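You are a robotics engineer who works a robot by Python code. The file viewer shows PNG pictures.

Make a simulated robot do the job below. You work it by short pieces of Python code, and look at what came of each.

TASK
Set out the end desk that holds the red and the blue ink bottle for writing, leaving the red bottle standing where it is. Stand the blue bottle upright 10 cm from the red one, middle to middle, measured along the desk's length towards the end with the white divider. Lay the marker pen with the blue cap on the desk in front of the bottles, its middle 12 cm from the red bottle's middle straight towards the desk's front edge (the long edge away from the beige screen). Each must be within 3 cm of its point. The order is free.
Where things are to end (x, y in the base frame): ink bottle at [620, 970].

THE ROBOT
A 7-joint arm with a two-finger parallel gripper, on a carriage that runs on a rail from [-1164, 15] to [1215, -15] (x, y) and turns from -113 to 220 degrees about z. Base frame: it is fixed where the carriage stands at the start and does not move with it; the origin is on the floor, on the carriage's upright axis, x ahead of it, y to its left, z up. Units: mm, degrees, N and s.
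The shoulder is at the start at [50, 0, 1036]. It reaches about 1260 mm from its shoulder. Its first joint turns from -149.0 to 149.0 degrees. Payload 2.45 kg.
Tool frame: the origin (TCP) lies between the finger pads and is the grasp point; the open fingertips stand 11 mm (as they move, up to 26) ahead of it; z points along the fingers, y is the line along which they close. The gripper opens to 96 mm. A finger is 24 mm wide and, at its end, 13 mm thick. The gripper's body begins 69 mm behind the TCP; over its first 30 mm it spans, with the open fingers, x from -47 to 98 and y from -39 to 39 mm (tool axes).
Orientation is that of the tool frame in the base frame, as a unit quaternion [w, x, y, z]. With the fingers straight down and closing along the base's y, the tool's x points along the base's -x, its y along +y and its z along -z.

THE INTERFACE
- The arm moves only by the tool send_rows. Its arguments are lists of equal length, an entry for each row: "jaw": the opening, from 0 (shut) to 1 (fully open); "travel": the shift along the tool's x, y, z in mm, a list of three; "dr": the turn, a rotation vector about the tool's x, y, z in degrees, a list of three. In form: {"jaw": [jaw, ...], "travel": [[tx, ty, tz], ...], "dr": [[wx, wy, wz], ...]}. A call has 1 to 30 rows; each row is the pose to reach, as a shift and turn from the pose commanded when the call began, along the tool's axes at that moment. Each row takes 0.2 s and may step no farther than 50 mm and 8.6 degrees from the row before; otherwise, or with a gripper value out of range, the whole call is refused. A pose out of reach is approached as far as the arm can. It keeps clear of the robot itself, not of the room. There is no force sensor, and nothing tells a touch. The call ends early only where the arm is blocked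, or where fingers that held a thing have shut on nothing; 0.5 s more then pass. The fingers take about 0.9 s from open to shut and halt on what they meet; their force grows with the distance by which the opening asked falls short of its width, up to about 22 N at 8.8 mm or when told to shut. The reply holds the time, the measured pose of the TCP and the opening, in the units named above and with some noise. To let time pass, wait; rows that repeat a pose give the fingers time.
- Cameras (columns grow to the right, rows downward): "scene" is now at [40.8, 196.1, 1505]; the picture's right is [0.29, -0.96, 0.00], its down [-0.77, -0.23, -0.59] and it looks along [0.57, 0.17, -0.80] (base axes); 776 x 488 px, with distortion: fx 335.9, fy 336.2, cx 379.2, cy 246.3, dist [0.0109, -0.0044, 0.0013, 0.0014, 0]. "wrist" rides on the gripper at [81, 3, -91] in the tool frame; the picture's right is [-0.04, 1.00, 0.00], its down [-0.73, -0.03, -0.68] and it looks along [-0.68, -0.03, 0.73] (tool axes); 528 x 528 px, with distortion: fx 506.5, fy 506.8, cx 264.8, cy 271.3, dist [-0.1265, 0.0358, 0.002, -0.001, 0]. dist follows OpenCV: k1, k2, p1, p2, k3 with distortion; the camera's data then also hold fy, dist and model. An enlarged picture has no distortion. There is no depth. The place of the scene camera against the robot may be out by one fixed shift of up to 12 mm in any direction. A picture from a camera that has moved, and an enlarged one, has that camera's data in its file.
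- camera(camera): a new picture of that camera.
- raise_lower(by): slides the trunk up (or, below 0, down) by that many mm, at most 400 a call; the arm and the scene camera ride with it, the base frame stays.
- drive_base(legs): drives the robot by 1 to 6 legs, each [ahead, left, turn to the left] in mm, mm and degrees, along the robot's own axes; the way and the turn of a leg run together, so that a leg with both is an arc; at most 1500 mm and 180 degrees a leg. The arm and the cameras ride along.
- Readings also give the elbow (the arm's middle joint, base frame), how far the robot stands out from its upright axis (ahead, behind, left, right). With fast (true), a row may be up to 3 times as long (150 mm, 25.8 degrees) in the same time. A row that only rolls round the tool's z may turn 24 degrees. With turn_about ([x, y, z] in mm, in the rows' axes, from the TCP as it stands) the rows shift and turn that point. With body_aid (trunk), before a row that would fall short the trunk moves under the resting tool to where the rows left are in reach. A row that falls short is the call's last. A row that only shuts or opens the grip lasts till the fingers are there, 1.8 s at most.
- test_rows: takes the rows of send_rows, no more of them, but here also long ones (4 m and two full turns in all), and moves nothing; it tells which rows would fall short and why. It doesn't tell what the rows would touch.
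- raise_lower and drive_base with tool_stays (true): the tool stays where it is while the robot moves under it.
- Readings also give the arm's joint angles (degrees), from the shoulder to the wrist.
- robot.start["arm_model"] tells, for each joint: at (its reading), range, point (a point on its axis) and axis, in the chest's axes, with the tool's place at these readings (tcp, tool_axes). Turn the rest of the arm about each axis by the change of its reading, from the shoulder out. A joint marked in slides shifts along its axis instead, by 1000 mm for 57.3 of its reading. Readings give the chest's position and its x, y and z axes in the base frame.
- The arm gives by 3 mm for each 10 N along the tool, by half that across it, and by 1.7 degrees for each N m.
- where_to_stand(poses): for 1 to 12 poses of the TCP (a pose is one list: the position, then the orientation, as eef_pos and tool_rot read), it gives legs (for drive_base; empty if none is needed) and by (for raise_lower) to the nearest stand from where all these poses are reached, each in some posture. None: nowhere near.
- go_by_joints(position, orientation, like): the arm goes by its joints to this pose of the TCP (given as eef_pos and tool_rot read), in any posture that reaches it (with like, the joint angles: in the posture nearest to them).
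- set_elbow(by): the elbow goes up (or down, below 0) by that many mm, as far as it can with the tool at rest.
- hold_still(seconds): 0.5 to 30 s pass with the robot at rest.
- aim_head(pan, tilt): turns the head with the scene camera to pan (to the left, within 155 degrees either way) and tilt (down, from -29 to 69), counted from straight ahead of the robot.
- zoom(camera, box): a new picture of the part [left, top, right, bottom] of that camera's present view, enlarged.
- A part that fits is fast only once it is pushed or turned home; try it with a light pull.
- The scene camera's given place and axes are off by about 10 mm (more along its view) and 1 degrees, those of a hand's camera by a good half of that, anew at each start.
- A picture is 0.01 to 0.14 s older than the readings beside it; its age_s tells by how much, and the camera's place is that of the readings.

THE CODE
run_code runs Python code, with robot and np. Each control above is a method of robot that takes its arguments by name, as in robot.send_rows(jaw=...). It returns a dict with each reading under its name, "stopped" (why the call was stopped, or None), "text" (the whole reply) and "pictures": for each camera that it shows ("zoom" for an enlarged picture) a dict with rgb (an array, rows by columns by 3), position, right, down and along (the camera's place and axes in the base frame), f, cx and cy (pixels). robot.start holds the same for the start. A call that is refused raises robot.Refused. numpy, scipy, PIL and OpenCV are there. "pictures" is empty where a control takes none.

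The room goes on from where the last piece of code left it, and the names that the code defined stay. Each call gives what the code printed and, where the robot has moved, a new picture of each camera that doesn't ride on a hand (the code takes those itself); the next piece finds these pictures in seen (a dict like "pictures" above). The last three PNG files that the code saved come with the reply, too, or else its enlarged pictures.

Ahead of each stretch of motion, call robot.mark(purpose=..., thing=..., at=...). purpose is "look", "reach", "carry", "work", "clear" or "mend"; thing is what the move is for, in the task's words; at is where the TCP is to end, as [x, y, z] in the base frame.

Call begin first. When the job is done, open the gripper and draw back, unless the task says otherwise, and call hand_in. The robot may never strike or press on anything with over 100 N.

Request:
begin()

```text
The code runs in /workdir/runs/start0.
clock: 0.0
eef_pos: [624.8, 272.9, 1067.3]
tool_rot: [0.0, 0.0, 1.0, 0.0]
finger_gap: 96.2
joint angles: [-25.4, 111.3, 6.4, 6.4, 0.0, -111.3, 25.4]
elbow: [542.9, 231.9, 1250.0]
trunk travel left (down, up): [-541.0, 169.0]
robot x, y, heading: [-2.3, -3.8, -0.0]
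stands out: [1427.0, 1376.0, 342.0, 218.0]
chest position: [1.0, 0.5, 1035.8]
chest axes: [[1.0, 0.0, 0.0], [0.0, 1.0, 0.0], [0.0, 0.0, 1.0]]
head pan, tilt: [16.9, 53.5]
at 0 s; pictures: scene
```

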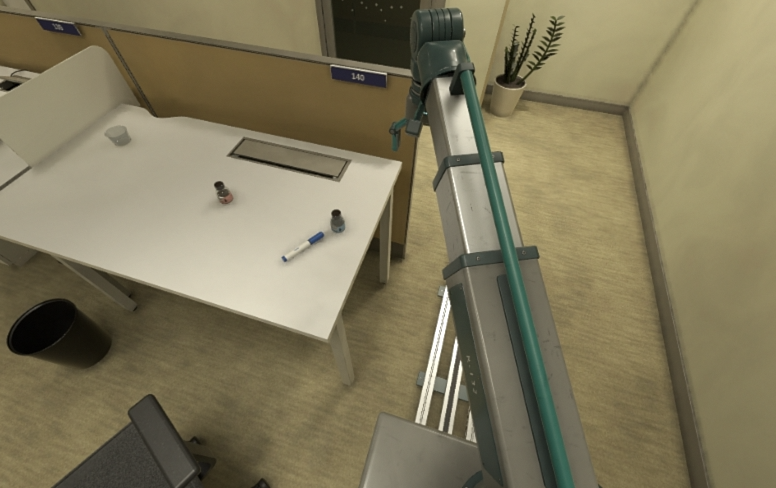

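```python
import json
for k,v in robot.start.items():
    if k not in('pictures',): print(k, v)
p=robot.start['pictures']['scene']
print({k:v for k,v in p.items() if k!='rgb'})
from PIL import Image
z=robot.zoom(camera='scene',box=[180,150,380,290])
zp=z['pictures']['zoom']; print({k:v for k,v in zp.items() if k!='rgb'}, zp['rgb'].shape)
Image.fromarray(zp['rgb']).save('z1.png')
Image.fromarray(p['rgb']).resize((1552,976),Image.LANCZOS).save('s0.png')
```

```text
stopped None
text clock: 0.0
eef_pos: [624.8, 272.9, 1067.3]
tool_rot: [0.0, 0.0, 1.0, 0.0]
finger_gap: 96.2
joint angles: [-25.4, 111.3, 6.4, 6.4, 0.0, -111.3, 25.4]
elbow: [542.9, 231.9, 1250.0]
trunk travel left (down, up): [-541.0, 169.0]
robot x, y, heading: [-2.3, -3.8, -0.0]
stands out: [1427.0, 1376.0, 342.0, 218.0]
chest position: [1.0, 0.5, 1035.8]
chest axes: [[1.0, 0.0, 0.0], [0.0, 1.0, 0.0], [0.0, 0.0, 1.0]]
head pan, tilt: [16.9, 53.5]
clock 0.0
eef_pos [624.8, 272.9, 1067.3]
tool_rot [0.0, 0.0, 1.0, 0.0]
finger_gap 96.2
joint angles [-25.4, 111.3, 6.4, 6.4, 0.0, -111.3, 25.4]
elbow [542.9, 231.9, 1250.0]
trunk travel left (down, up) [-541.0, 169.0]
robot x, y, heading [-2.3, -3.8, -0.0]
stands out [1427.0, 1376.0, 342.0, 218.0]
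chest position [1.0, 0.5, 1035.8]
chest axes [[1.0, 0.0, 0.0], [0.0, 1.0, 0.0], [0.0, 0.0, 1.0]]
head pan, tilt [16.9, 53.5]
arm_model {'at': [-25.39, 111.33, 6.4, 6.4, -0.01, -111.33, 25.39], 'range': [[-147.0, 147.0], [38.0, 138.0], [0.0, 17.0], [0.0, 17.0], [-164.0, 164.0], [-115.0, 115.0], [-172.0, 172.0]], 'point': [[50.0, 0.0, -130.0], [50.0, 0.0, 0.0], [430.1, 180.4, 164.3], [540.8, 232.9, 212.1], [540.8, 232.9, 212.1], [625.0, 272.9, 248.5], [625.0, 272.9, 183.5]], 'axis': [[0.0, 0.0, -1.0], [0.4287, -0.9034, 0.0], [0.8416, 0.3994, 0.3637], [0.8416, 0.3994, 0.3637], [0.8416, 0.3994, 0.3637], [0.4287, -0.9034, 0.0001], [0.0001, -0.0001, -1.0]], 'slides': [False, False, True, True, False, False, False], 'tcp': [625.0, 272.9, 31.9], 'tool_axes': [[-1.0, 0.0001, -0.0001], [0.0001, 1.0, -0.0001], [0.0001, -0.0001, -1.0]]}
{'position': array([  40.8,  196.1, 1505. ]), 'right': array([ 0.2913, -0.9566,  0.    ]), 'down': array([-0.7695, -0.2343, -0.5942]), 'along': array([ 0.5684,  0.1731, -0.8043]), 'f': 335.9, 'cx': 379.2, 'cy': 246.3, 'fy': 336.2, 'dist': array([ 0.0109, -0.0044,  0.0013,  0.0014,  0.    ]), 'model': 'radial', 'age_s': 0.043}
{'position': array([  40.8,  196.1, 1505. ]), 'right': array([ 0.2913, -0.9566,  0.    ]), 'down': array([-0.7695, -0.2343, -0.5942]), 'along': array([ 0.5684,  0.1731, -0.8043]), 'f': 1170.2, 'cx': 733.3, 'cy': 335.2, 'age_s': 0.043} (487, 776, 3)
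at 0 s; pictures: z1.png, s0.png
```

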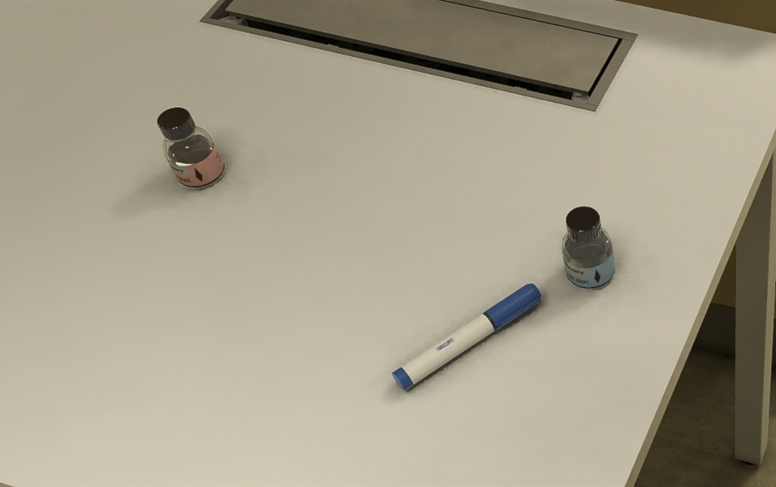

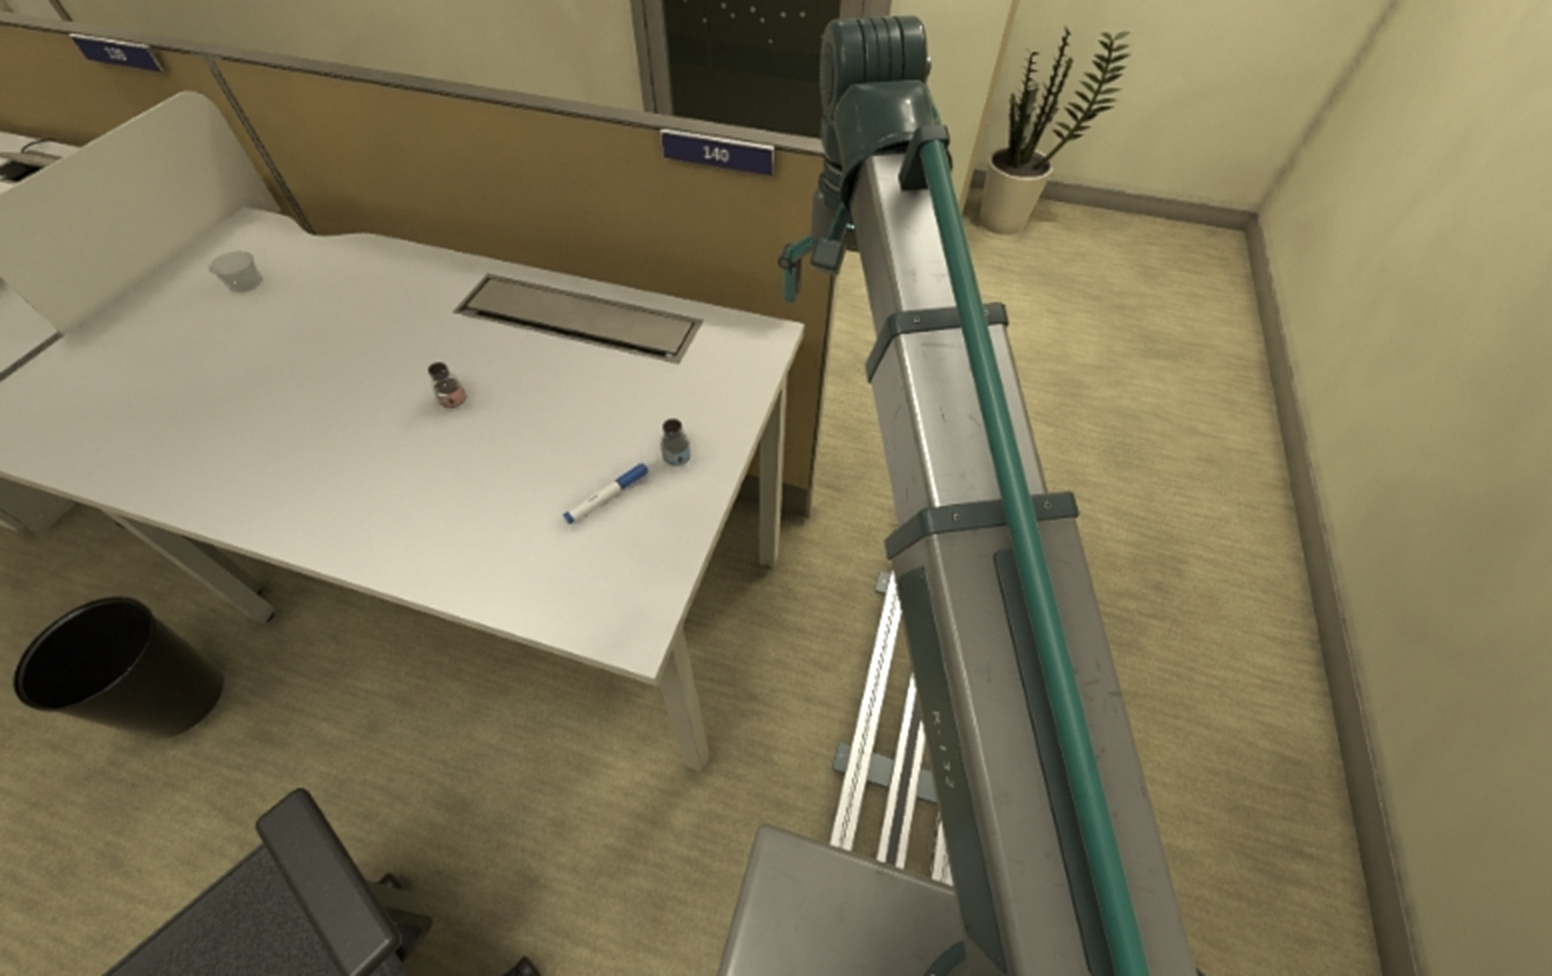

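```python
import cv2
def ray(p,u,v):
    if 'dist' in p and p.get('dist') is not None:
        K=np.array([[p['f'],0,p['cx']],[0,p.get('fy',p['f']),p['cy']],[0,0,1]])
        x,y=cv2.undistortPoints(np.array([[[u,v]]],float),K,np.array(p['dist']))[0,0]
    else:
        x=(u-p['cx'])/p['f']; y=(v-p['cy'])/p['f']
    d=np.array(p['right'])*x+np.array(p['down'])*y+np.array(p['along'])
    return np.array(p['position'],float),d/np.linalg.norm(d)
def onz(p,u,v,z):
    o,d=ray(p,u,v); return o+d*(z-o[2])/d[2]
def proj(p,X):
    d=np.array(X,float)-p['position']; c=np.array([d@p['right'],d@p['down'],d@p['along']])
    K=np.array([[p['f'],0,p['cx']],[0,p.get('fy',p['f']),p['cy']],[0,0,1]])
    return cv2.projectPoints(c.reshape(1,3),np.zeros(3),np.zeros(3),K,np.array(p.get('dist',np.zeros(5)),float))[0][0,0]
def tri(rays):
    A=np.zeros((3,3));b=np.zeros(3)
    for o,d in rays:
        M=np.eye(3)-np.outer(d,d);A+=M;b+=M@o
    X=np.linalg.solve(A,b)
    return X,[np.linalg.norm(np.cross(X-o,d)) for o,d in rays]
S0=p
print('foot',onz(p,697/2,766/2,0), onz(p,769/2,566/2,0))
for zz in (700,720,750):
    print(zz,[onz(p,u/2,v/2,zz).round() for u,v in [(657,678),(803,324),(0,471),(248,208),(451,398),(676,456),(568,518),(645,469)]])
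w=robot.camera(camera='wrist')['pictures']['wrist'];W0=w
Image.fromarray(w['rgb']).resize((1056,1056),Image.LANCZOS).save('w0.png')
Z1=zp
Z2=robot.zoom(camera='scene',box=[270,190,370,270])['pictures']['zoom']
Image.fromarray(Z2['rgb']).save('z2.png')
Z3=robot.zoom(camera='scene',box=[280,300,400,400])['pictures']['zoom']
Image.fromarray(Z3['rgb']).save('z3.png')
```

```text
foot [371.79325847 434.51040037   0.        ] [887.63593826 425.48605665   0.        ]
700 [array([301., 406., 700.]), array([1000.,  403.,  700.]), array([ 314., 1488.,  700.]), array([1021., 1650.,  700.]), array([648., 915., 700.]), array([640., 512., 700.]), array([486., 620., 700.]), array([602., 548., 700.])]
720 [array([294., 401., 720.]), array([976., 398., 720.]), array([ 307., 1456.,  720.]), array([ 996., 1614.,  720.]), array([633., 898., 720.]), array([625., 504., 720.]), array([475., 610., 720.]), array([588., 540., 720.])]
750 [array([285., 393., 750.]), array([940., 390., 750.]), array([ 297., 1408.,  750.]), array([ 960., 1559.,  750.]), array([610., 871., 750.]), array([603., 493., 750.]), array([458., 594., 750.]), array([567., 527., 750.])]
at 0 s; pictures: w0.png, z2.png, z3.png
```

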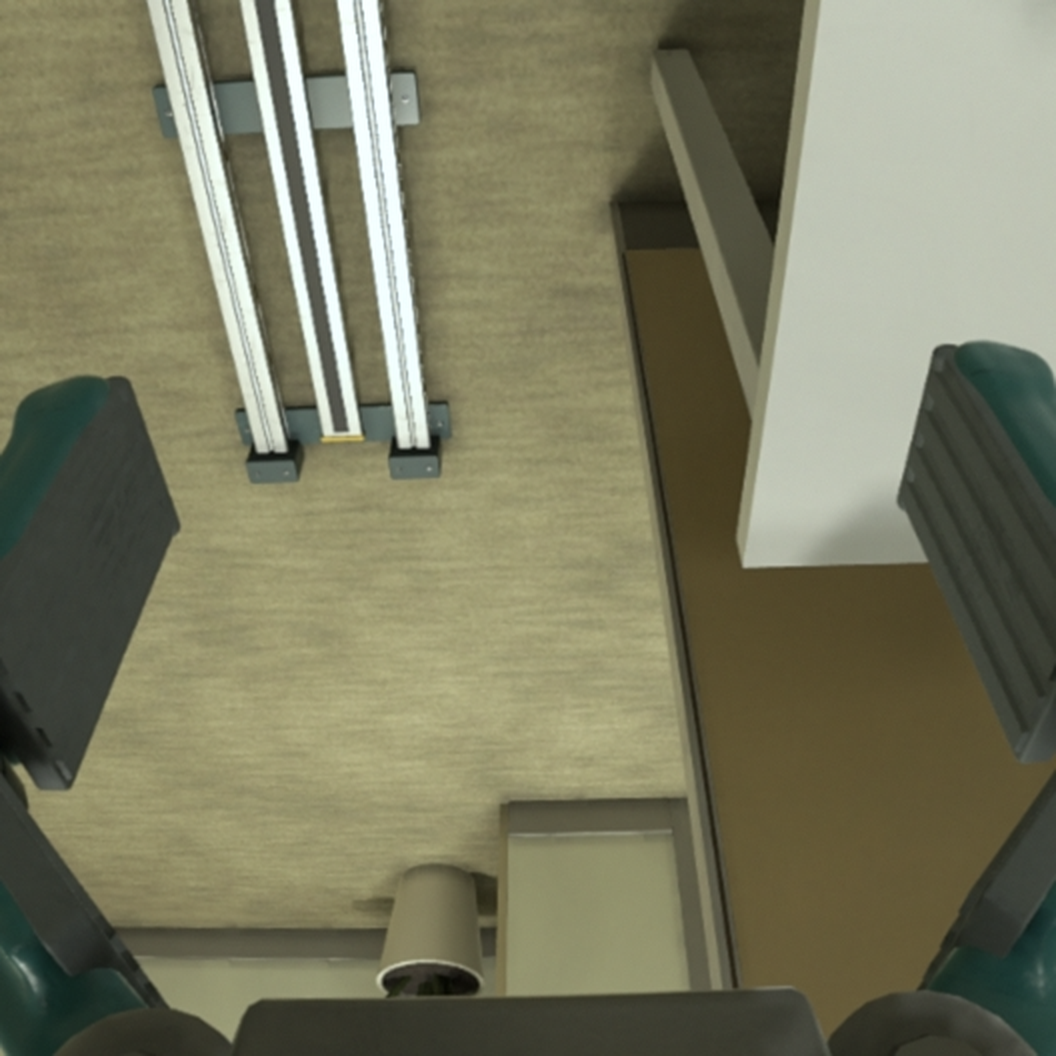

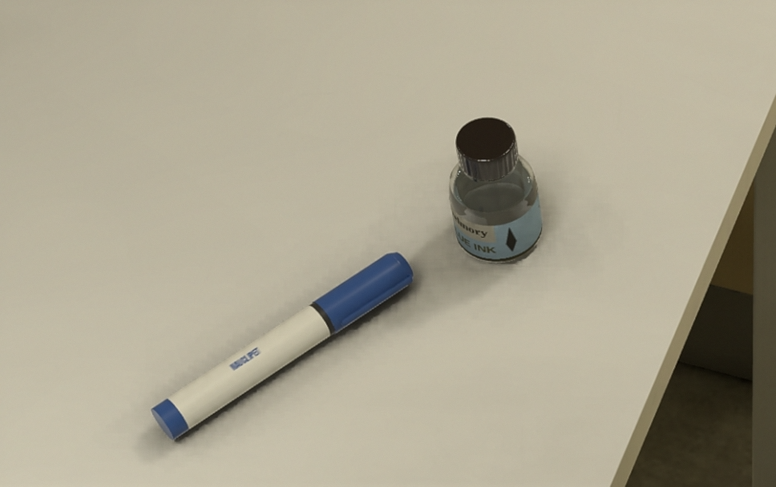

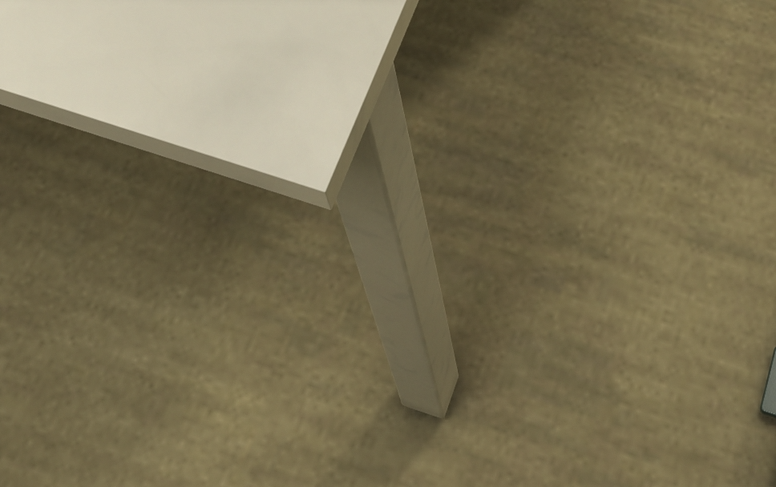

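```python
from scipy.spatial.transform import Rotation as Rot, Slerp
print(tri([ray(S0,803/2-.25,324/2-.25),ray(W0,744/2-.25,567/2-.25)]))
R0=np.diag([-1.,1,-1])
def Ryaw(a): return Rot.from_euler('z',a,degrees=True).as_matrix()@R0
def q(R):
    x,y,z,w=Rot.from_matrix(R).as_quat(); return [w,x,y,z]
def Rq(qq): return Rot.from_quat([qq[1],qq[2],qq[3],qq[0]]).as_matrix()
for zz in (730,745,760):
    print(zz,'blue base',onz(Z2,499,231,zz).round(1),'red base',onz(Z1,201,171,zz).round(1),'pen',onz(Z2,164,422,zz+9).round(1),onz(Z2,406,266,zz+9).round(1))
    for h in (60,70,80): print('   cap',h,onz(Z2,486,138,zz+h).round(1),onz(Z1,173.5,118,zz+h).round(1))
poses=[[605,495,775]+q(Ryaw(-30)),[620,970,775]+q(Ryaw(60)),[620,970,900]+q(Ryaw(60)),[515,562,755]+q(Ryaw(148)),[500,870,755]+q(Ryaw(90))]
r=robot.where_to_stand(poses=poses);print(r['text'])
Z4=robot.zoom(camera='scene',box=[300,330,550,488])['pictures']['zoom']
Image.fromarray(Z4['rgb']).save('z4.png')
Z5=robot.zoom(camera='scene',box=[165,155,290,235])['pictures']['zoom']
Image.fromarray(Z5['rgb']).save('z5.png')
Z6=robot.zoom(camera='scene',box=[0,30,260,200])['pictures']['zoom']
Image.fromarray(Z6['rgb']).save('z6.png')
```

```text
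(array([965.98759967, 391.47382959, 728.00035696]), [np.float64(5.376261798762506), np.float64(5.376261798762333)])
730 blue base [618.1 500.1 730. ] red base [625.5 885.3 730. ] pen [462.6 601.1 739. ] [578.1 531.3 739. ]
   cap 60 [624.5 502.7 790. ] [630.  890.7 790. ]
   cap 70 [616.3 498.4 800. ] [621.7 881.  800. ]
   cap 80 [608.2 494.1 810. ] [613.5 871.3 810. ]
745 blue base [606.9 494.2 745. ] red base [614.1 872.  745. ] pen [454.3 593.1 754. ] [567.6 524.7 754. ]
   cap 60 [612.2 496.3 805. ] [617.6 876.1 805. ]
   cap 70 [604.1 492.  815. ] [609.4 866.4 815. ]
   cap 80 [595.9 487.7 825. ] [601.1 856.7 825. ]
760 blue base [595.8 488.3 760. ] red base [602.8 858.6 760. ] pen [446.1 585.2 769. ] [557.1 518.1 769. ]
   cap 60 [600.  489.9 820. ] [605.2 861.6 820. ]
   cap 70 [591.8 485.6 830. ] [597.  851.8 830. ]
   cap 80 [583.7 481.3 840. ] [588.8 842.1 840. ]
legs: [[390.2, -5.0, 0.0], [0.0, 0.0, 15.0]]
by: 0.0
at 0 s; pictures: scene, z4.png, z5.png, z6.png
```

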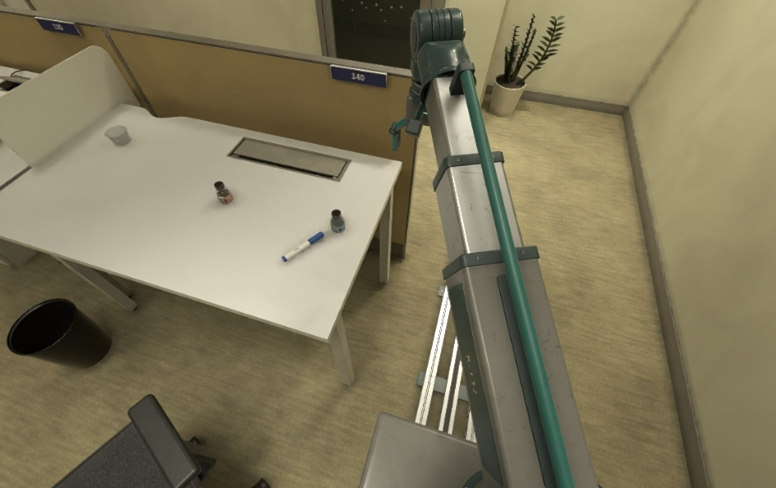

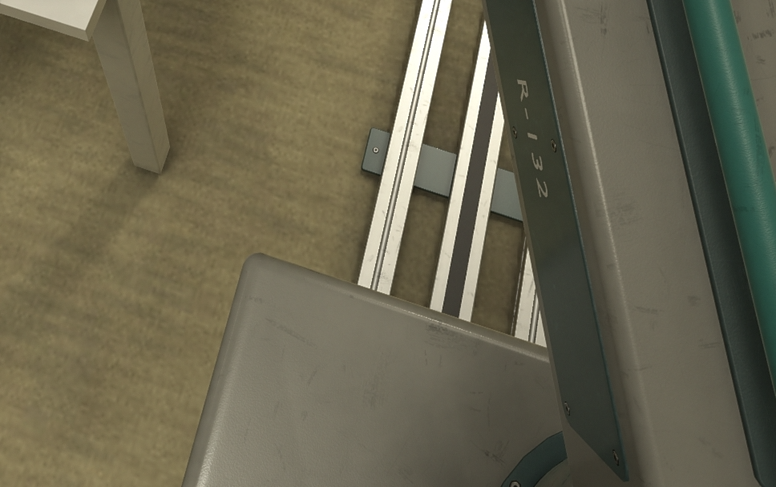

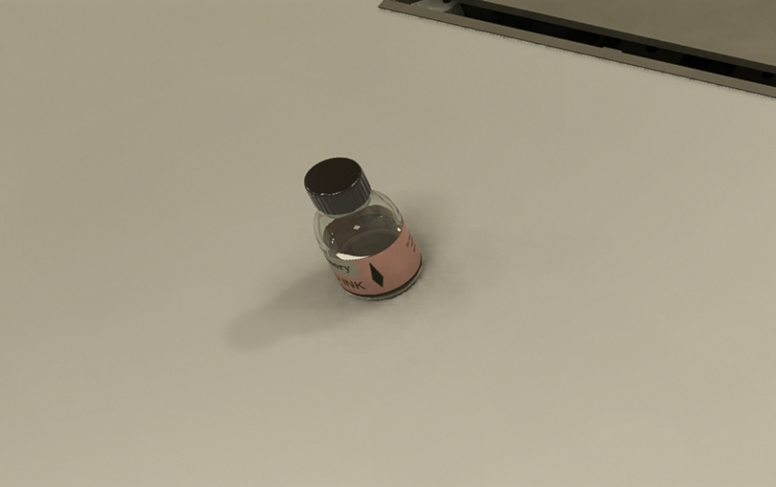

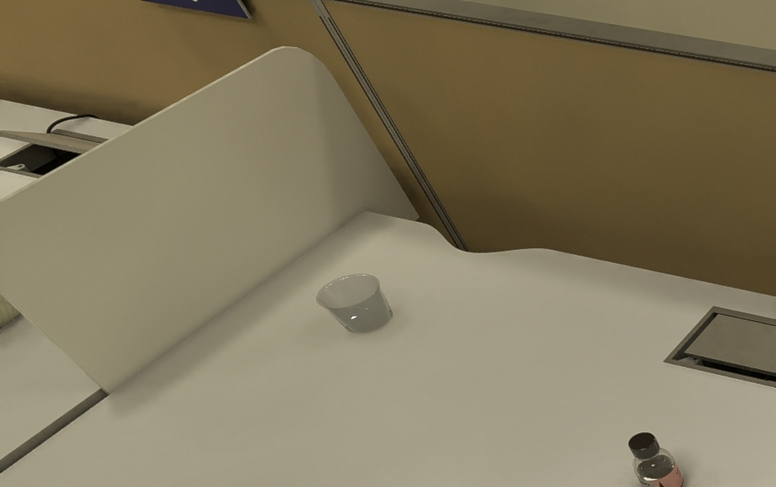

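```python
robot.mark(purpose='reach',thing='blue ink bottle',at=[695,545,1067])
r=robot.drive_base(legs=[[282,-79.5,30]])
print(r['text'])
```

```text
clock: 2.2
eef_pos: [684.3, 546.7, 1068.4]
tool_rot: [-0.001, -0.261, 0.965, 0.0]
finger_gap: 96.2
joint angles: [-25.4, 111.3, 6.4, 6.4, 0.0, -111.3, 25.4]
elbow: [631.7, 471.5, 1248.9]
trunk travel left (down, up): [-541.0, 169.0]
robot x, y, heading: [279.7, -5.2, 29.9]
stands out: [1042.0, 1482.0, 959.0, 694.0]
chest position: [281.0, -5.7, 1035.9]
chest axes: [[0.8631, 0.505, 0.0], [-0.505, 0.8631, 0.0001], [0.0001, -0.0001, 1.0]]
head pan, tilt: [16.9, 53.5]
at 2 s; pictures: scene
```

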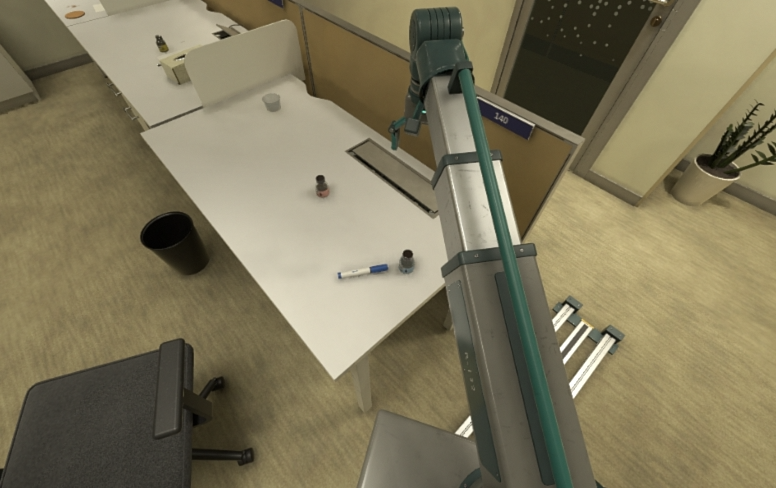

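```python
S1=seen['scene']
print({k:v for k,v in S1.items() if k!='rgb'})
Y2=robot.zoom(camera='scene',box=[320,230,440,310])['pictures']['zoom']
Image.fromarray(Y2['rgb']).save('y2.png')
Y5=robot.zoom(camera='scene',box=[270,135,390,215])['pictures']['zoom']
Image.fromarray(Y5['rgb']).save('y5.png')
W1=robot.camera(camera='wrist')['pictures']['wrist']
Image.fromarray(W1['rgb']).resize((1056,1056),Image.LANCZOS).save('w1.png')
```

```text
{'position': array([ 218.6,  185.7, 1505.1]), 'right': array([ 7.344e-01, -6.787e-01, -1.000e-04]), 'down': array([-0.5459, -0.5907, -0.5942]), 'along': array([ 0.4032,  0.4365, -0.8043]), 'f': 335.9, 'cx': 379.2, 'cy': 246.3, 'fy': 336.2, 'dist': array([ 0.0109, -0.0044,  0.0013,  0.0014,  0.    ]), 'model': 'radial', 'age_s': 0.033}
at 2 s; pictures: y2.png, y5.png, w1.png
```

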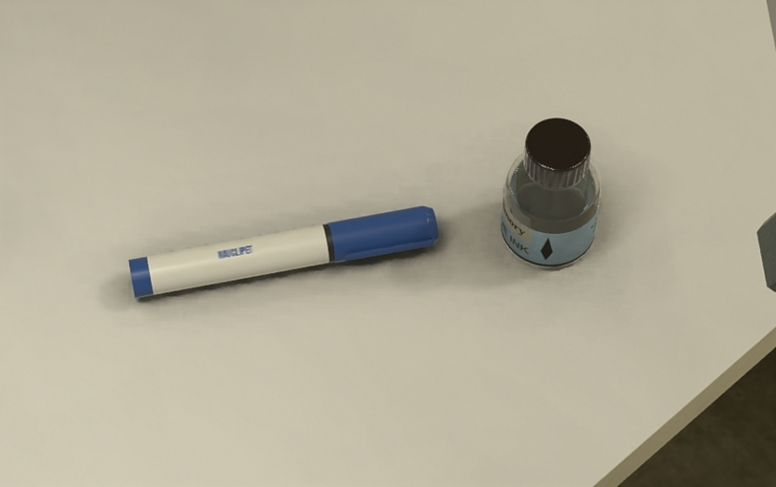

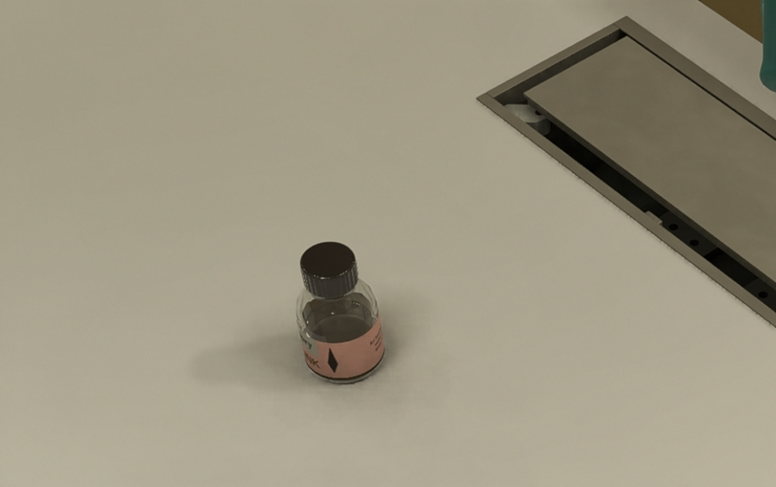

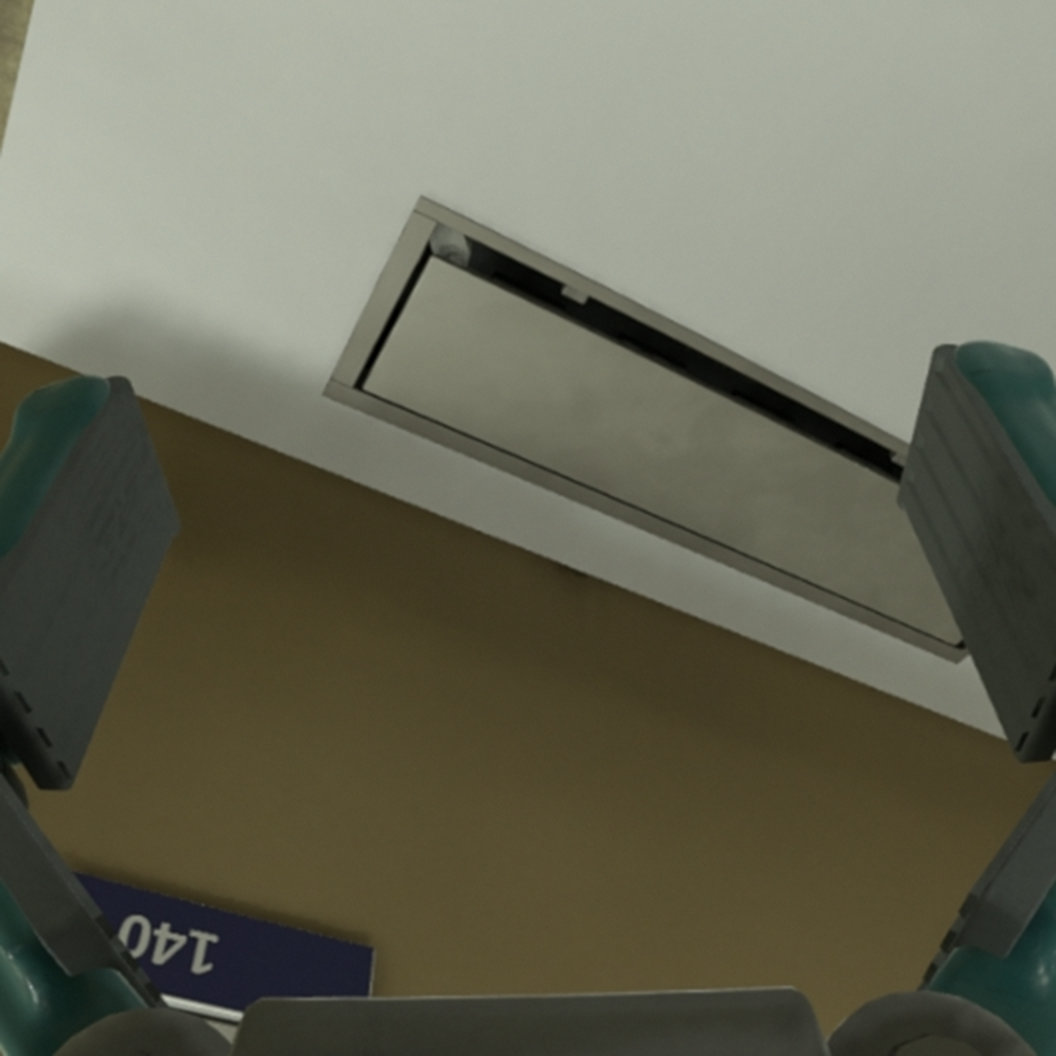

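```python
np.set_printoptions(precision=1,suppress=True)
print('blue cap',tri([ray(Z2,486,138),ray(Y2,557.5,143.5)]))
print('red cap',tri([ray(Z5,333.5,176),ray(Y5,328,260)]))
print('pen logo',tri([ray(Z2,245,359),ray(Y2,235,252)]))
print('hatch corner',tri([ray(Z5,378,8),ray(Y5,476,98)]))
print('hatch corner 2',tri([ray(Z1,596,111),ray(W1,421/2-.25,195/2-.25)]))
print('hatch corner 3',tri([ray(Z1,638,35),ray(W1,323/2-.25,394/2-.25)]))
print('hatch corner 4',tri([ray(Y5,627,16),ray(W1,958/2-.25,663/2-.25)]))
print('desk corner',tri([ray(Z3,326,193),ray(S1,334,378)]))
# helpers
cmdP=np.array(r['eef_pos'],float); cmdR=Rq(r['tool_rot']); cmdJ=1.0
def mkrows(Ps,Rs,Js):
    return dict(jaw=[float(j) for j in Js],travel=[(cmdR.T@(np.array(P)-cmdP)).tolist() for P in Ps],dr=[Rot.from_matrix(cmdR.T@R).as_rotvec(degrees=True).tolist() for R in Rs])
def send(Ps,Rs,Js,**kw):
    global cmdP,cmdR,cmdJ,last
    last=robot.send_rows(**mkrows(Ps,Rs,Js),**kw)
    cmdJ=Js[-1]
    if last['stopped']:
        cmdP=np.array(last['eef_pos'],float);cmdR=Rq(last['tool_rot'])
    else:
        cmdP=np.array(Ps[-1],float);cmdR=Rs[-1]
    print(last['text']);return last
from math import comb
def bez(C,n,ease=0.6):
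    C=np.array(C,float);k=len(C)-1;t=np.linspace(0,1,600)
    B=sum(comb(k,i)*((1-t)**(k-i)*t**i)[:,None]*C[i] for i in range(k+1))
    L=np.r_[0,np.cumsum(np.linalg.norm(np.diff(B,axis=0),axis=1))]
    u=np.arange(1,n+1)/n; s=(1-ease)*u+ease*(3*u**2-2*u**3)
    return np.c_[[np.interp(s*L[-1],L,B[:,i]) for i in range(3)]].T,s
def rots(Ra,Rb,s): return list(Slerp([0,1],Rot.from_matrix([Ra,Rb]))(np.clip(s,0,1)).as_matrix())
Ps,s=bez([cmdP,[620,480,1000],[612,478,900]],14)
Rs=rots(cmdR,Ryaw(110),s)
print(robot.test_rows(**mkrows(Ps,Rs,[1]*14))['text'])
T=[([612,478,900],110),([606,494,780],110),([606,494,880],110),([620,970,880],110),([620,970,780],110),([620,970,880],110),([511,559,880],149),([511,559,760],149),([500,870,760],90)]
print(robot.test_rows(**mkrows([t[0] for t in T],[Ryaw(t[1]) for t in T],[1]*len(T)))['text'])
```

```text
blue cap (array([595.2, 488.4, 826.6]), [np.float64(1.2236764789745134), np.float64(1.2236764789745254)])
red cap (array([602.4, 858.4, 824.5]), [np.float64(1.0154070398161998), np.float64(1.0154070398160542)])
pen logo (array([485.5, 565.6, 772.6]), [np.float64(1.1554303518945788), np.float64(1.1554303518946696)])
hatch corner (array([783. , 974.7, 759.3]), [np.float64(1.0575059941411278), np.float64(1.0575059941406868)])
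hatch corner 2 (array([788. , 554.2, 750.7]), [np.float64(3.5785197553980157), np.float64(3.578519755397995)])
hatch corner 3 (array([899.8, 552.8, 753.7]), [np.float64(3.631297512975068), np.float64(3.6312975129752276)])
hatch corner 4 (array([ 938. , 1020.3,  712.8]), [np.float64(2.626568344428001), np.float64(2.6265683444278376)])
desk corner (array([285.2, 400.3, 744.6]), [np.float64(3.2738135275281364), np.float64(3.2738135275282474)])
every row is in reach
every row is in reach
at 2 s; pictures: scene
```

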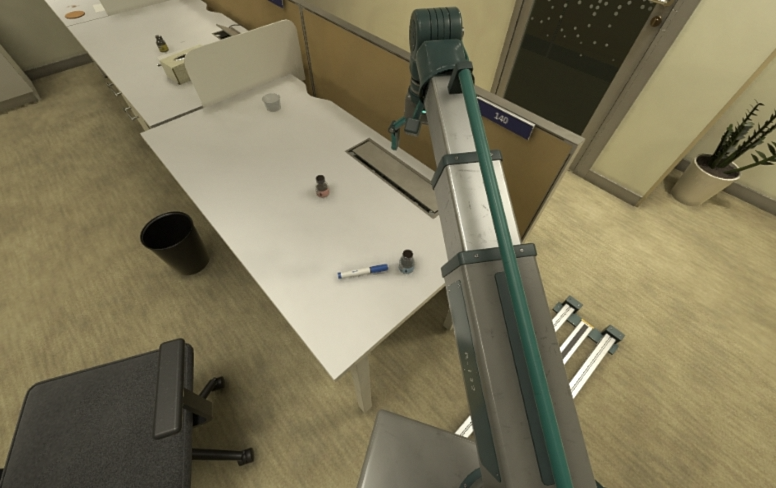

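```python
robot.mark(purpose='reach',thing='blue ink bottle',at=[602,488,885])
Ps,s=bez([cmdP,[606,490,1000],[602,488,885]],13)
Rs=rots(cmdR,Ryaw(110),s)
send(Ps,Rs,[1]*13)
W2=robot.camera(camera='wrist')['pictures']['wrist']
Image.fromarray(W2['rgb']).resize((1056,1056),Image.LANCZOS).save('w2.png')
```

```text
clock: 5.4
eef_pos: [601.7, 489.3, 884.4]
tool_rot: [-0.001, 0.82, -0.573, 0.001]
finger_gap: 96.2
joint angles: [-29.2, 96.8, 2.5, 2.5, -0.1, -96.8, -50.6]
elbow: [548.3, 404.2, 1089.5]
joints allow a turn about the tool's z of: [220.0, -120.0]
trunk travel left (down, up): [-541.0, 169.0]
robot x, y, heading: [280.2, -5.2, 30.0]
stands out: [1042.0, 1482.0, 960.0, 694.0]
chest position: [281.5, -5.6, 1035.9]
chest axes: [[0.8629, 0.5053, 0.0], [-0.5053, 0.8629, 0.0], [0.0, 0.0, 1.0]]
head pan, tilt: [16.9, 53.5]
at 5 s; pictures: scene, w2.png
```

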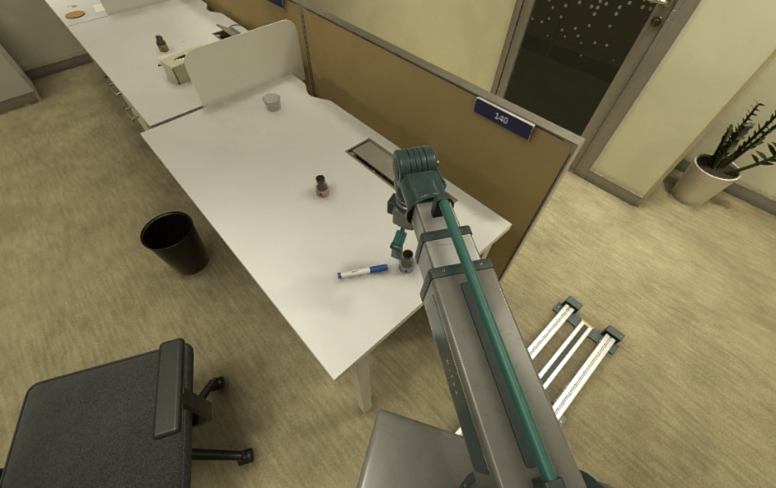

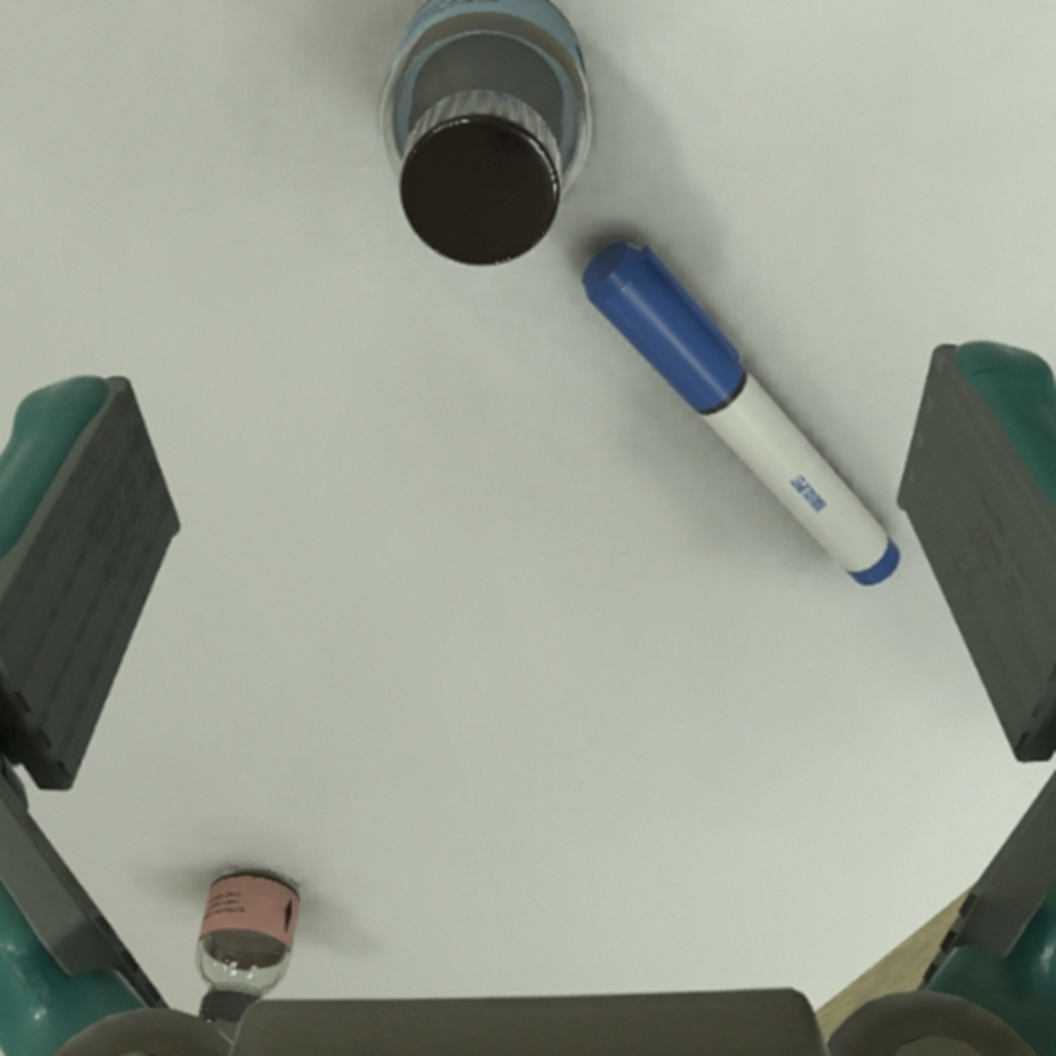

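```python
def w(p,u,v): return ray(p,u/2-.25,v/2-.25)
def wz(p,u,v,z): return onz(p,u/2-.25,v/2-.25,z)
print(W2['position'])
print('blue cap',tri([ray(Z2,486,138),ray(Y2,557.5,143.5),w(W2,480,190)]))
print('pen logo',tri([ray(Z2,245,359),ray(Y2,235,252),w(W2,808,493)]))
for z in (810,815,820,825):
    print(z,wz(W2,480,190,z),'cap dia wrist',np.linalg.norm(wz(W2,400,190,z)-wz(W2,560,190,z)),'scene',np.linalg.norm(onz(Y2,525,143,z)-onz(Y2,590.5,143,z)),onz(Y2,557.5,143.5,z),onz(Z2,486,138,z))
print('body dia',np.linalg.norm(wz(W2,381,115,790)-wz(W2,594,115,790)))
for z in (750,755,760,765):
    a=wz(W2,606,263,z);b=wz(W2,880,568,z);c=onz(Y2,436,226,z);d=onz(Y2,131,278,z)
    print(z,a,b,(a+b)/2,np.linalg.norm(a-b),np.degrees(np.arctan2(*(b-a)[[1,0]])),'scene',c,d,np.linalg.norm(c-d))
X1=robot.zoom(camera='scene',box=[340,210,460,290])['pictures']['zoom']
Image.fromarray(X1['rgb']).save('x1.png')
```

```text
[625.4 410.7 974. ]
blue cap (array([610.1, 493.3, 803.3]), [np.float64(3.90251260945127), np.float64(6.783422678068732), np.float64(9.662056832728739)])
pen logo (array([492.4, 570. , 755.2]), [np.float64(3.4751755574756733), np.float64(5.436662631226852), np.float64(8.13262220142568)])
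810 [611.8 480.1 810. ] cap dia wrist 27.034589585632144 scene 27.185154406611886 [604.7 497.1 810. ] [608.2 494.1 810. ]
815 [612.3 477.9 815. ] cap dia wrist 26.210364293387318 scene 26.989605892681453 [602.  494.9 815. ] [604.1 492.  815. ]
820 [612.7 475.8 820. ] cap dia wrist 25.386139001142382 scene 26.794057378750853 [599.2 492.6 820. ] [600.  489.9 820. ]
825 [613.1 473.7 825. ] cap dia wrist 24.561913708897556 scene 26.598508864820502 [596.4 490.4 825. ] [595.9 487.7 825. ]
body dia 38.58679942935488
750 [572.7 514.  750. ] [454.5 583.9 750. ] [513.6 548.9 750. ] 137.33375158937736 149.40874789898982 scene [567.3 529.2 750. ] [452.6 599.  750. ] 134.29756753026112
755 [573.9 511.7 755. ] [458.3 580.  755. ] [516.1 545.8 755. ] 134.26826606282873 149.40874789898973 scene [565.  526.9 755. ] [451.1 596.2 755. ] 133.40829744993906
760 [575.1 509.4 760. ] [462.1 576.1 760. ] [518.6 542.7 760. ] 131.20278053628022 149.40874789898976 scene [562.7 524.6 760. ] [449.5 593.5 760. ] 132.5190273696168
765 [576.2 507.1 765. ] [465.9 572.3 765. ] [521.1 539.7 765. ] 128.13729500973156 149.40874789898976 scene [560.4 522.3 765. ] [448.  590.8 765. ] 131.62975728929456
at 5 s; pictures: x1.png
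```

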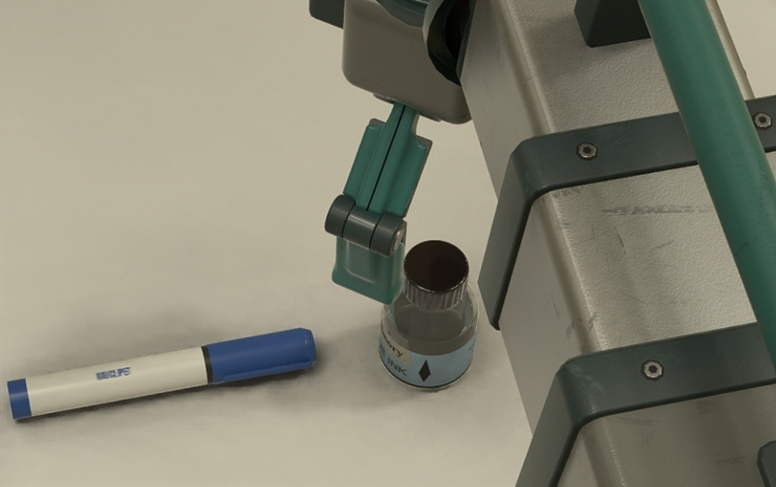

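```python
from scipy.optimize import least_squares
def h(u,v): return (u/2-.25,v/2-.25)
OBS=[('bcap','s',Z2,(486,138)),('bcap','s',Y2,(557.5,143.5)),('bcap','w',W2,h(480,190)),
('logo','s',Z2,(245,359)),('logo','s',Y2,(235,252)),('logo','w',W2,h(808,493)),
('rcap','s',Z5,(333.5,176)),('rcap','s',Y5,(328,260)),
('rdia','s',Z5,(377,274)),('rdia','s',Y5,(332.5,360)),('rdia','w',W2,h(288.5,914)),
('h1','s',Z5,(378,8)),('h1','s',Y5,(476,98)),
('h2','s',Z1,(596,111)),('h2','w',W1,h(421,195)),
('h3','s',Z1,(638,35)),('h3','w',W1,h(323,394)),
('h4','s',Y5,(627,16)),('h4','w',W1,h(958,663)),
('c1','s',Z3,(326,193)),('c1','s',S1,(334,378)),
('c2','s',S0,h(803,324)),('c2','w',W0,h(744,567)),('c2','s',seen['scene'],(511,225))]
P2=np.array(last['eef_pos']);R2=Rq(last['tool_rot'])
FIX=[('s',X1,(362,294),P2+R2@[0,58,10],2.5),
('w',W2,h(128,378),P2+R2@[11,-48.1,11],1.2),('w',W2,h(180,527),P2+R2@[-11,-48.1,11],1.2),
('w',W2,h(936,348),P2+R2@[11,48.1,11],1.2),('w',W2,h(898,500),P2+R2@[-11,48.1,11],1.2)]
def cray(c,p,uv):
    o,d=ray(p,*uv);M=np.c_[p['right'],p['down'],p['along']]
    return o+M@c[:3], M@Rot.from_rotvec(c[3:],degrees=True).as_matrix()@M.T@d
def BA():
    names=sorted({o[0] for o in OBS})
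    X0=[tri([ray(o[2],*o[3]) for o in OBS if o[0]==n])[0] for n in names]
    def f(x):
        C={'s':x[:6],'w':x[6:12]};zd=x[12];X=dict(zip(names,x[13:].reshape(-1,3)))
        res=list(x[:6]/[7,7,10,.7,.7,.7])+list(x[6:12]/[3.5,3.5,5,.45,.45,.45])
        for n,c,p,uv in OBS:
            o,d=cray(C[c],p,uv);res+=list(np.cross(X[n]-o,d)/(1.8 if c=='s' else 0.6+np.linalg.norm(X[n]-o)*.002))
        for c,p,uv,Xf,sg in FIX:
            o,d=cray(C[c],p,uv);res+=list(np.cross(Xf-o,d)/sg)
        for n in names:
            if n[0]=='h':res.append((X[n][2]-zd-1)/1)
            if n[0]=='c':res.append((X[n][2]-zd)/.5)
        res.append((X['logo'][2]-zd-17)/1.5)
        res.append((X['rcap'][2]-X['bcap'][2])/.5)
        return np.array(res)
    so=least_squares(f,np.r_[np.zeros(12),748,np.ravel(X0)])
    x=so.x;sd=np.sqrt(np.diag(np.linalg.inv(so.jac.T@so.jac)))
    print('cost',so.cost,'scene',x[:6],'wrist',x[6:12],'desk',x[12],sd[12])
    for i,n in enumerate(names):print(n,x[13+3*i:16+3*i],sd[13+3*i:16+3*i])
    return {'s':x[:6],'w':x[6:12]},x[12],dict(zip(names,x[13:].reshape(-1,3)))
C,zd,X=BA()
def cz(c,p,uv,z):
    o,d=cray(C[c],p,uv);return o+d*(z-o[2])/d[2]
```

```text
cost 10.25839311873317 scene [  2.7  -4.  -21.5  -0.4   0.5   0.1] wrist [-1.6  4.8  3.9  0.1 -0.2  0.3] desk 737.4839529023228 2.7540749517666225
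bcap [611.7 487.4 807.7] [1.1 1.6 3.6]
c1 [282.5 392.9 737.5] [2.1 1.9 2.8]
c2 [959.6 379.9 737.5] [3.6 2.5 2.8]
h1 [807.2 990.6 738.4] [3.6 4.  2.9]
h2 [801.  553.2 738.4] [2.6 2.1 2.9]
h3 [918.9 551.7 738.4] [3.4 2.4 2.9]
h4 [926.5 988.  738.5] [3.8 4.5 2.9]
logo [494.7 567.1 754.9] [1.4 1.5 2.5]
rcap [618.4 871.3 807.7] [2.7 3.6 3.6]
rdia [601.1 856.  758.8] [2.2 3.5 3.9]
at 5 s; pictures: none, as the robot has not moved
```

```python
G=np.array([611.5,486,777])
robot.mark(purpose='reach',thing='blue ink bottle',at=G.tolist())
Ps,s=bez([cmdP,[611.5,486,860],G],7)
send(Ps,[cmdR]*7,list(1-0.3*s))
W3=robot.camera(camera='wrist')['pictures']['wrist']
Image.fromarray(W3['rgb']).resize((1056,1056),Image.LANCZOS).save('w3.png')
X2=robot.zoom(camera='scene',box=[340,210,460,290])['pictures']['zoom']
Image.fromarray(X2['rgb']).save('x2.png')
```

```text
clock: 7.3
eef_pos: [612.0, 486.1, 777.1]
tool_rot: [0.001, 0.82, -0.573, 0.0]
finger_gap: 67.3
joint angles: [-28.0, 85.5, 2.5, 2.5, -0.1, -85.6, -51.7]
elbow: [559.2, 400.6, 1001.5]
joints allow a turn about the tool's z of: [220.0, -120.0]
trunk travel left (down, up): [-541.0, 169.0]
robot x, y, heading: [280.2, -5.2, 30.0]
stands out: [1042.0, 1482.0, 960.0, 694.0]
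chest position: [281.5, -5.6, 1035.9]
chest axes: [[0.8629, 0.5053, 0.0], [-0.5053, 0.8629, 0.0], [0.0, 0.0, 1.0]]
head pan, tilt: [16.9, 53.5]
at 7 s; pictures: scene, w3.png, x2.png
```

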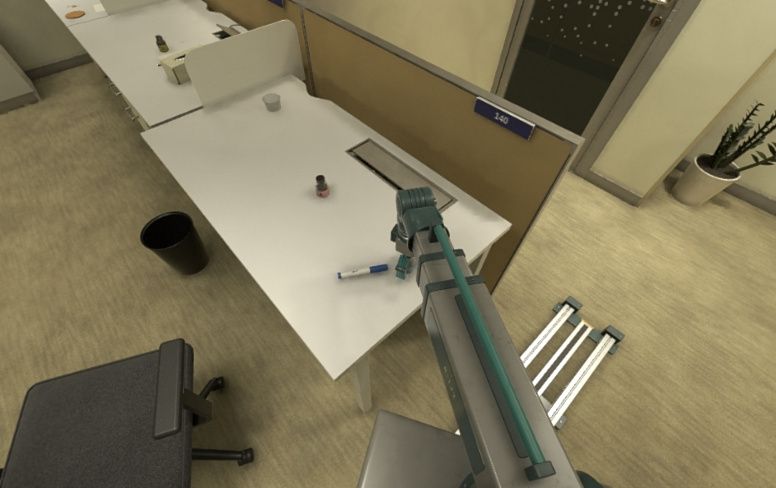

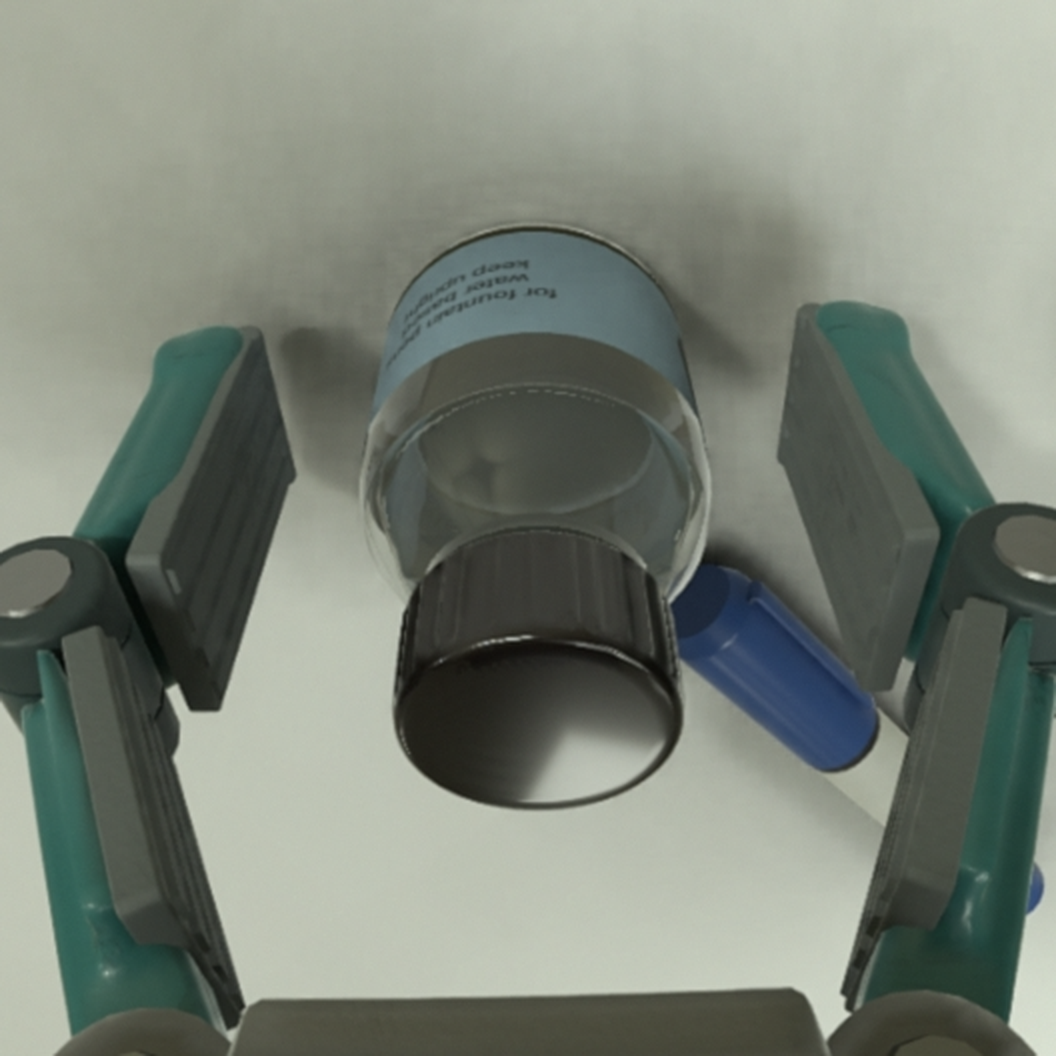

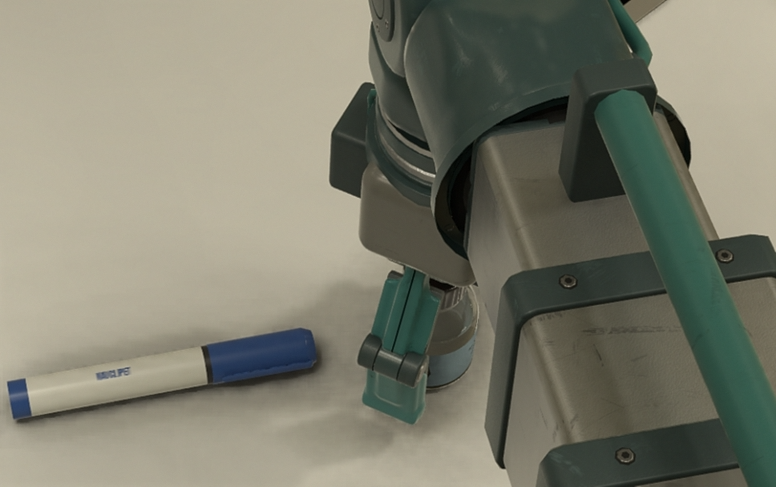

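```python
def circ(p,pts,z):
    Q=np.array([cz('w',p,h(*uv),z)[:2] for uv in pts])
    A=np.c_[2*Q,np.ones(len(Q))];so=np.linalg.lstsq(A,(Q**2).sum(1),rcond=None)[0]
    return so[:2],2*np.sqrt(so[2]+so[:2]@so[:2])
for z in (804,807,810,813):
    print(z,circ(W3,[(394,722),(683,712),(535,636),(540,809)],z),circ(W2,[(400,190),(560,188),(480,115),(481,265)],z))
OBS+= [('bcap','w',W3,h(538.5,731)),('ring','w',W2,h(703,413)),('ring','w',W3,h(823,770))]
C,zd,X=BA()
for z in (744,747,750,753):
    print(z,cz('w',W2,h(606,263),z),cz('w',W3,h(697,600),z))
```

```text
804 (array([609.9, 494.9]), np.float64(29.159022427956987)) (array([611.2, 489.5]), np.float64(28.022184859381678))
807 (array([611.1, 491.1]), np.float64(27.769058839865846)) (array([611.4, 488.2]), np.float64(27.528963360435714))
810 (array([612.4, 487.3]), np.float64(26.379095251812014)) (array([611.6, 486.9]), np.float64(27.0357418615488))
813 (array([613.6, 483.6]), np.float64(24.989131663736487)) (array([611.9, 485.6]), np.float64(26.542520362610198))
cost 10.71768196311042 scene [  2.6  -4.7 -22.9  -0.4   0.5   0.2] wrist [-1.3  4.4  4.  -0.1 -0.3  0.2] desk 738.2348804277345 2.5772735611710678
bcap [612.  487.1 809.6] [0.8 1.4 1.7]
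c1 [282.6 392.9 738.2] [2.  1.9 2.6]
c2 [960.5 379.4 738.2] [3.5 2.4 2.6]
h1 [808.3 991.  739.2] [3.4 3.9 2.8]
h2 [801.9 553.1 739.2] [2.4 2.  2.7]
h3 [920.  551.6 739.1] [3.1 2.4 2.7]
h4 [927.7 988.2 739.3] [3.6 4.5 2.8]
logo [495.1 567.1 755.6] [1.4 1.5 2.3]
rcap [618.5 870.6 809.6] [2.6 3.2 1.8]
rdia [601.2 855.5 760.4] [2.1 3.4 3.4]
ring [535.5 549.9 757.7] [2.1 2.9 3.1]
744 [571.4 523.6 744. ] [569.9 527.2 744. ]
747 [572.1 522.2 747. ] [571.6 524.4 747. ]
750 [572.8 520.8 750. ] [573.2 521.7 750. ]
753 [573.5 519.4 753. ] [574.8 518.9 753. ]
at 7 s; pictures: none, as the robot has not moved
```

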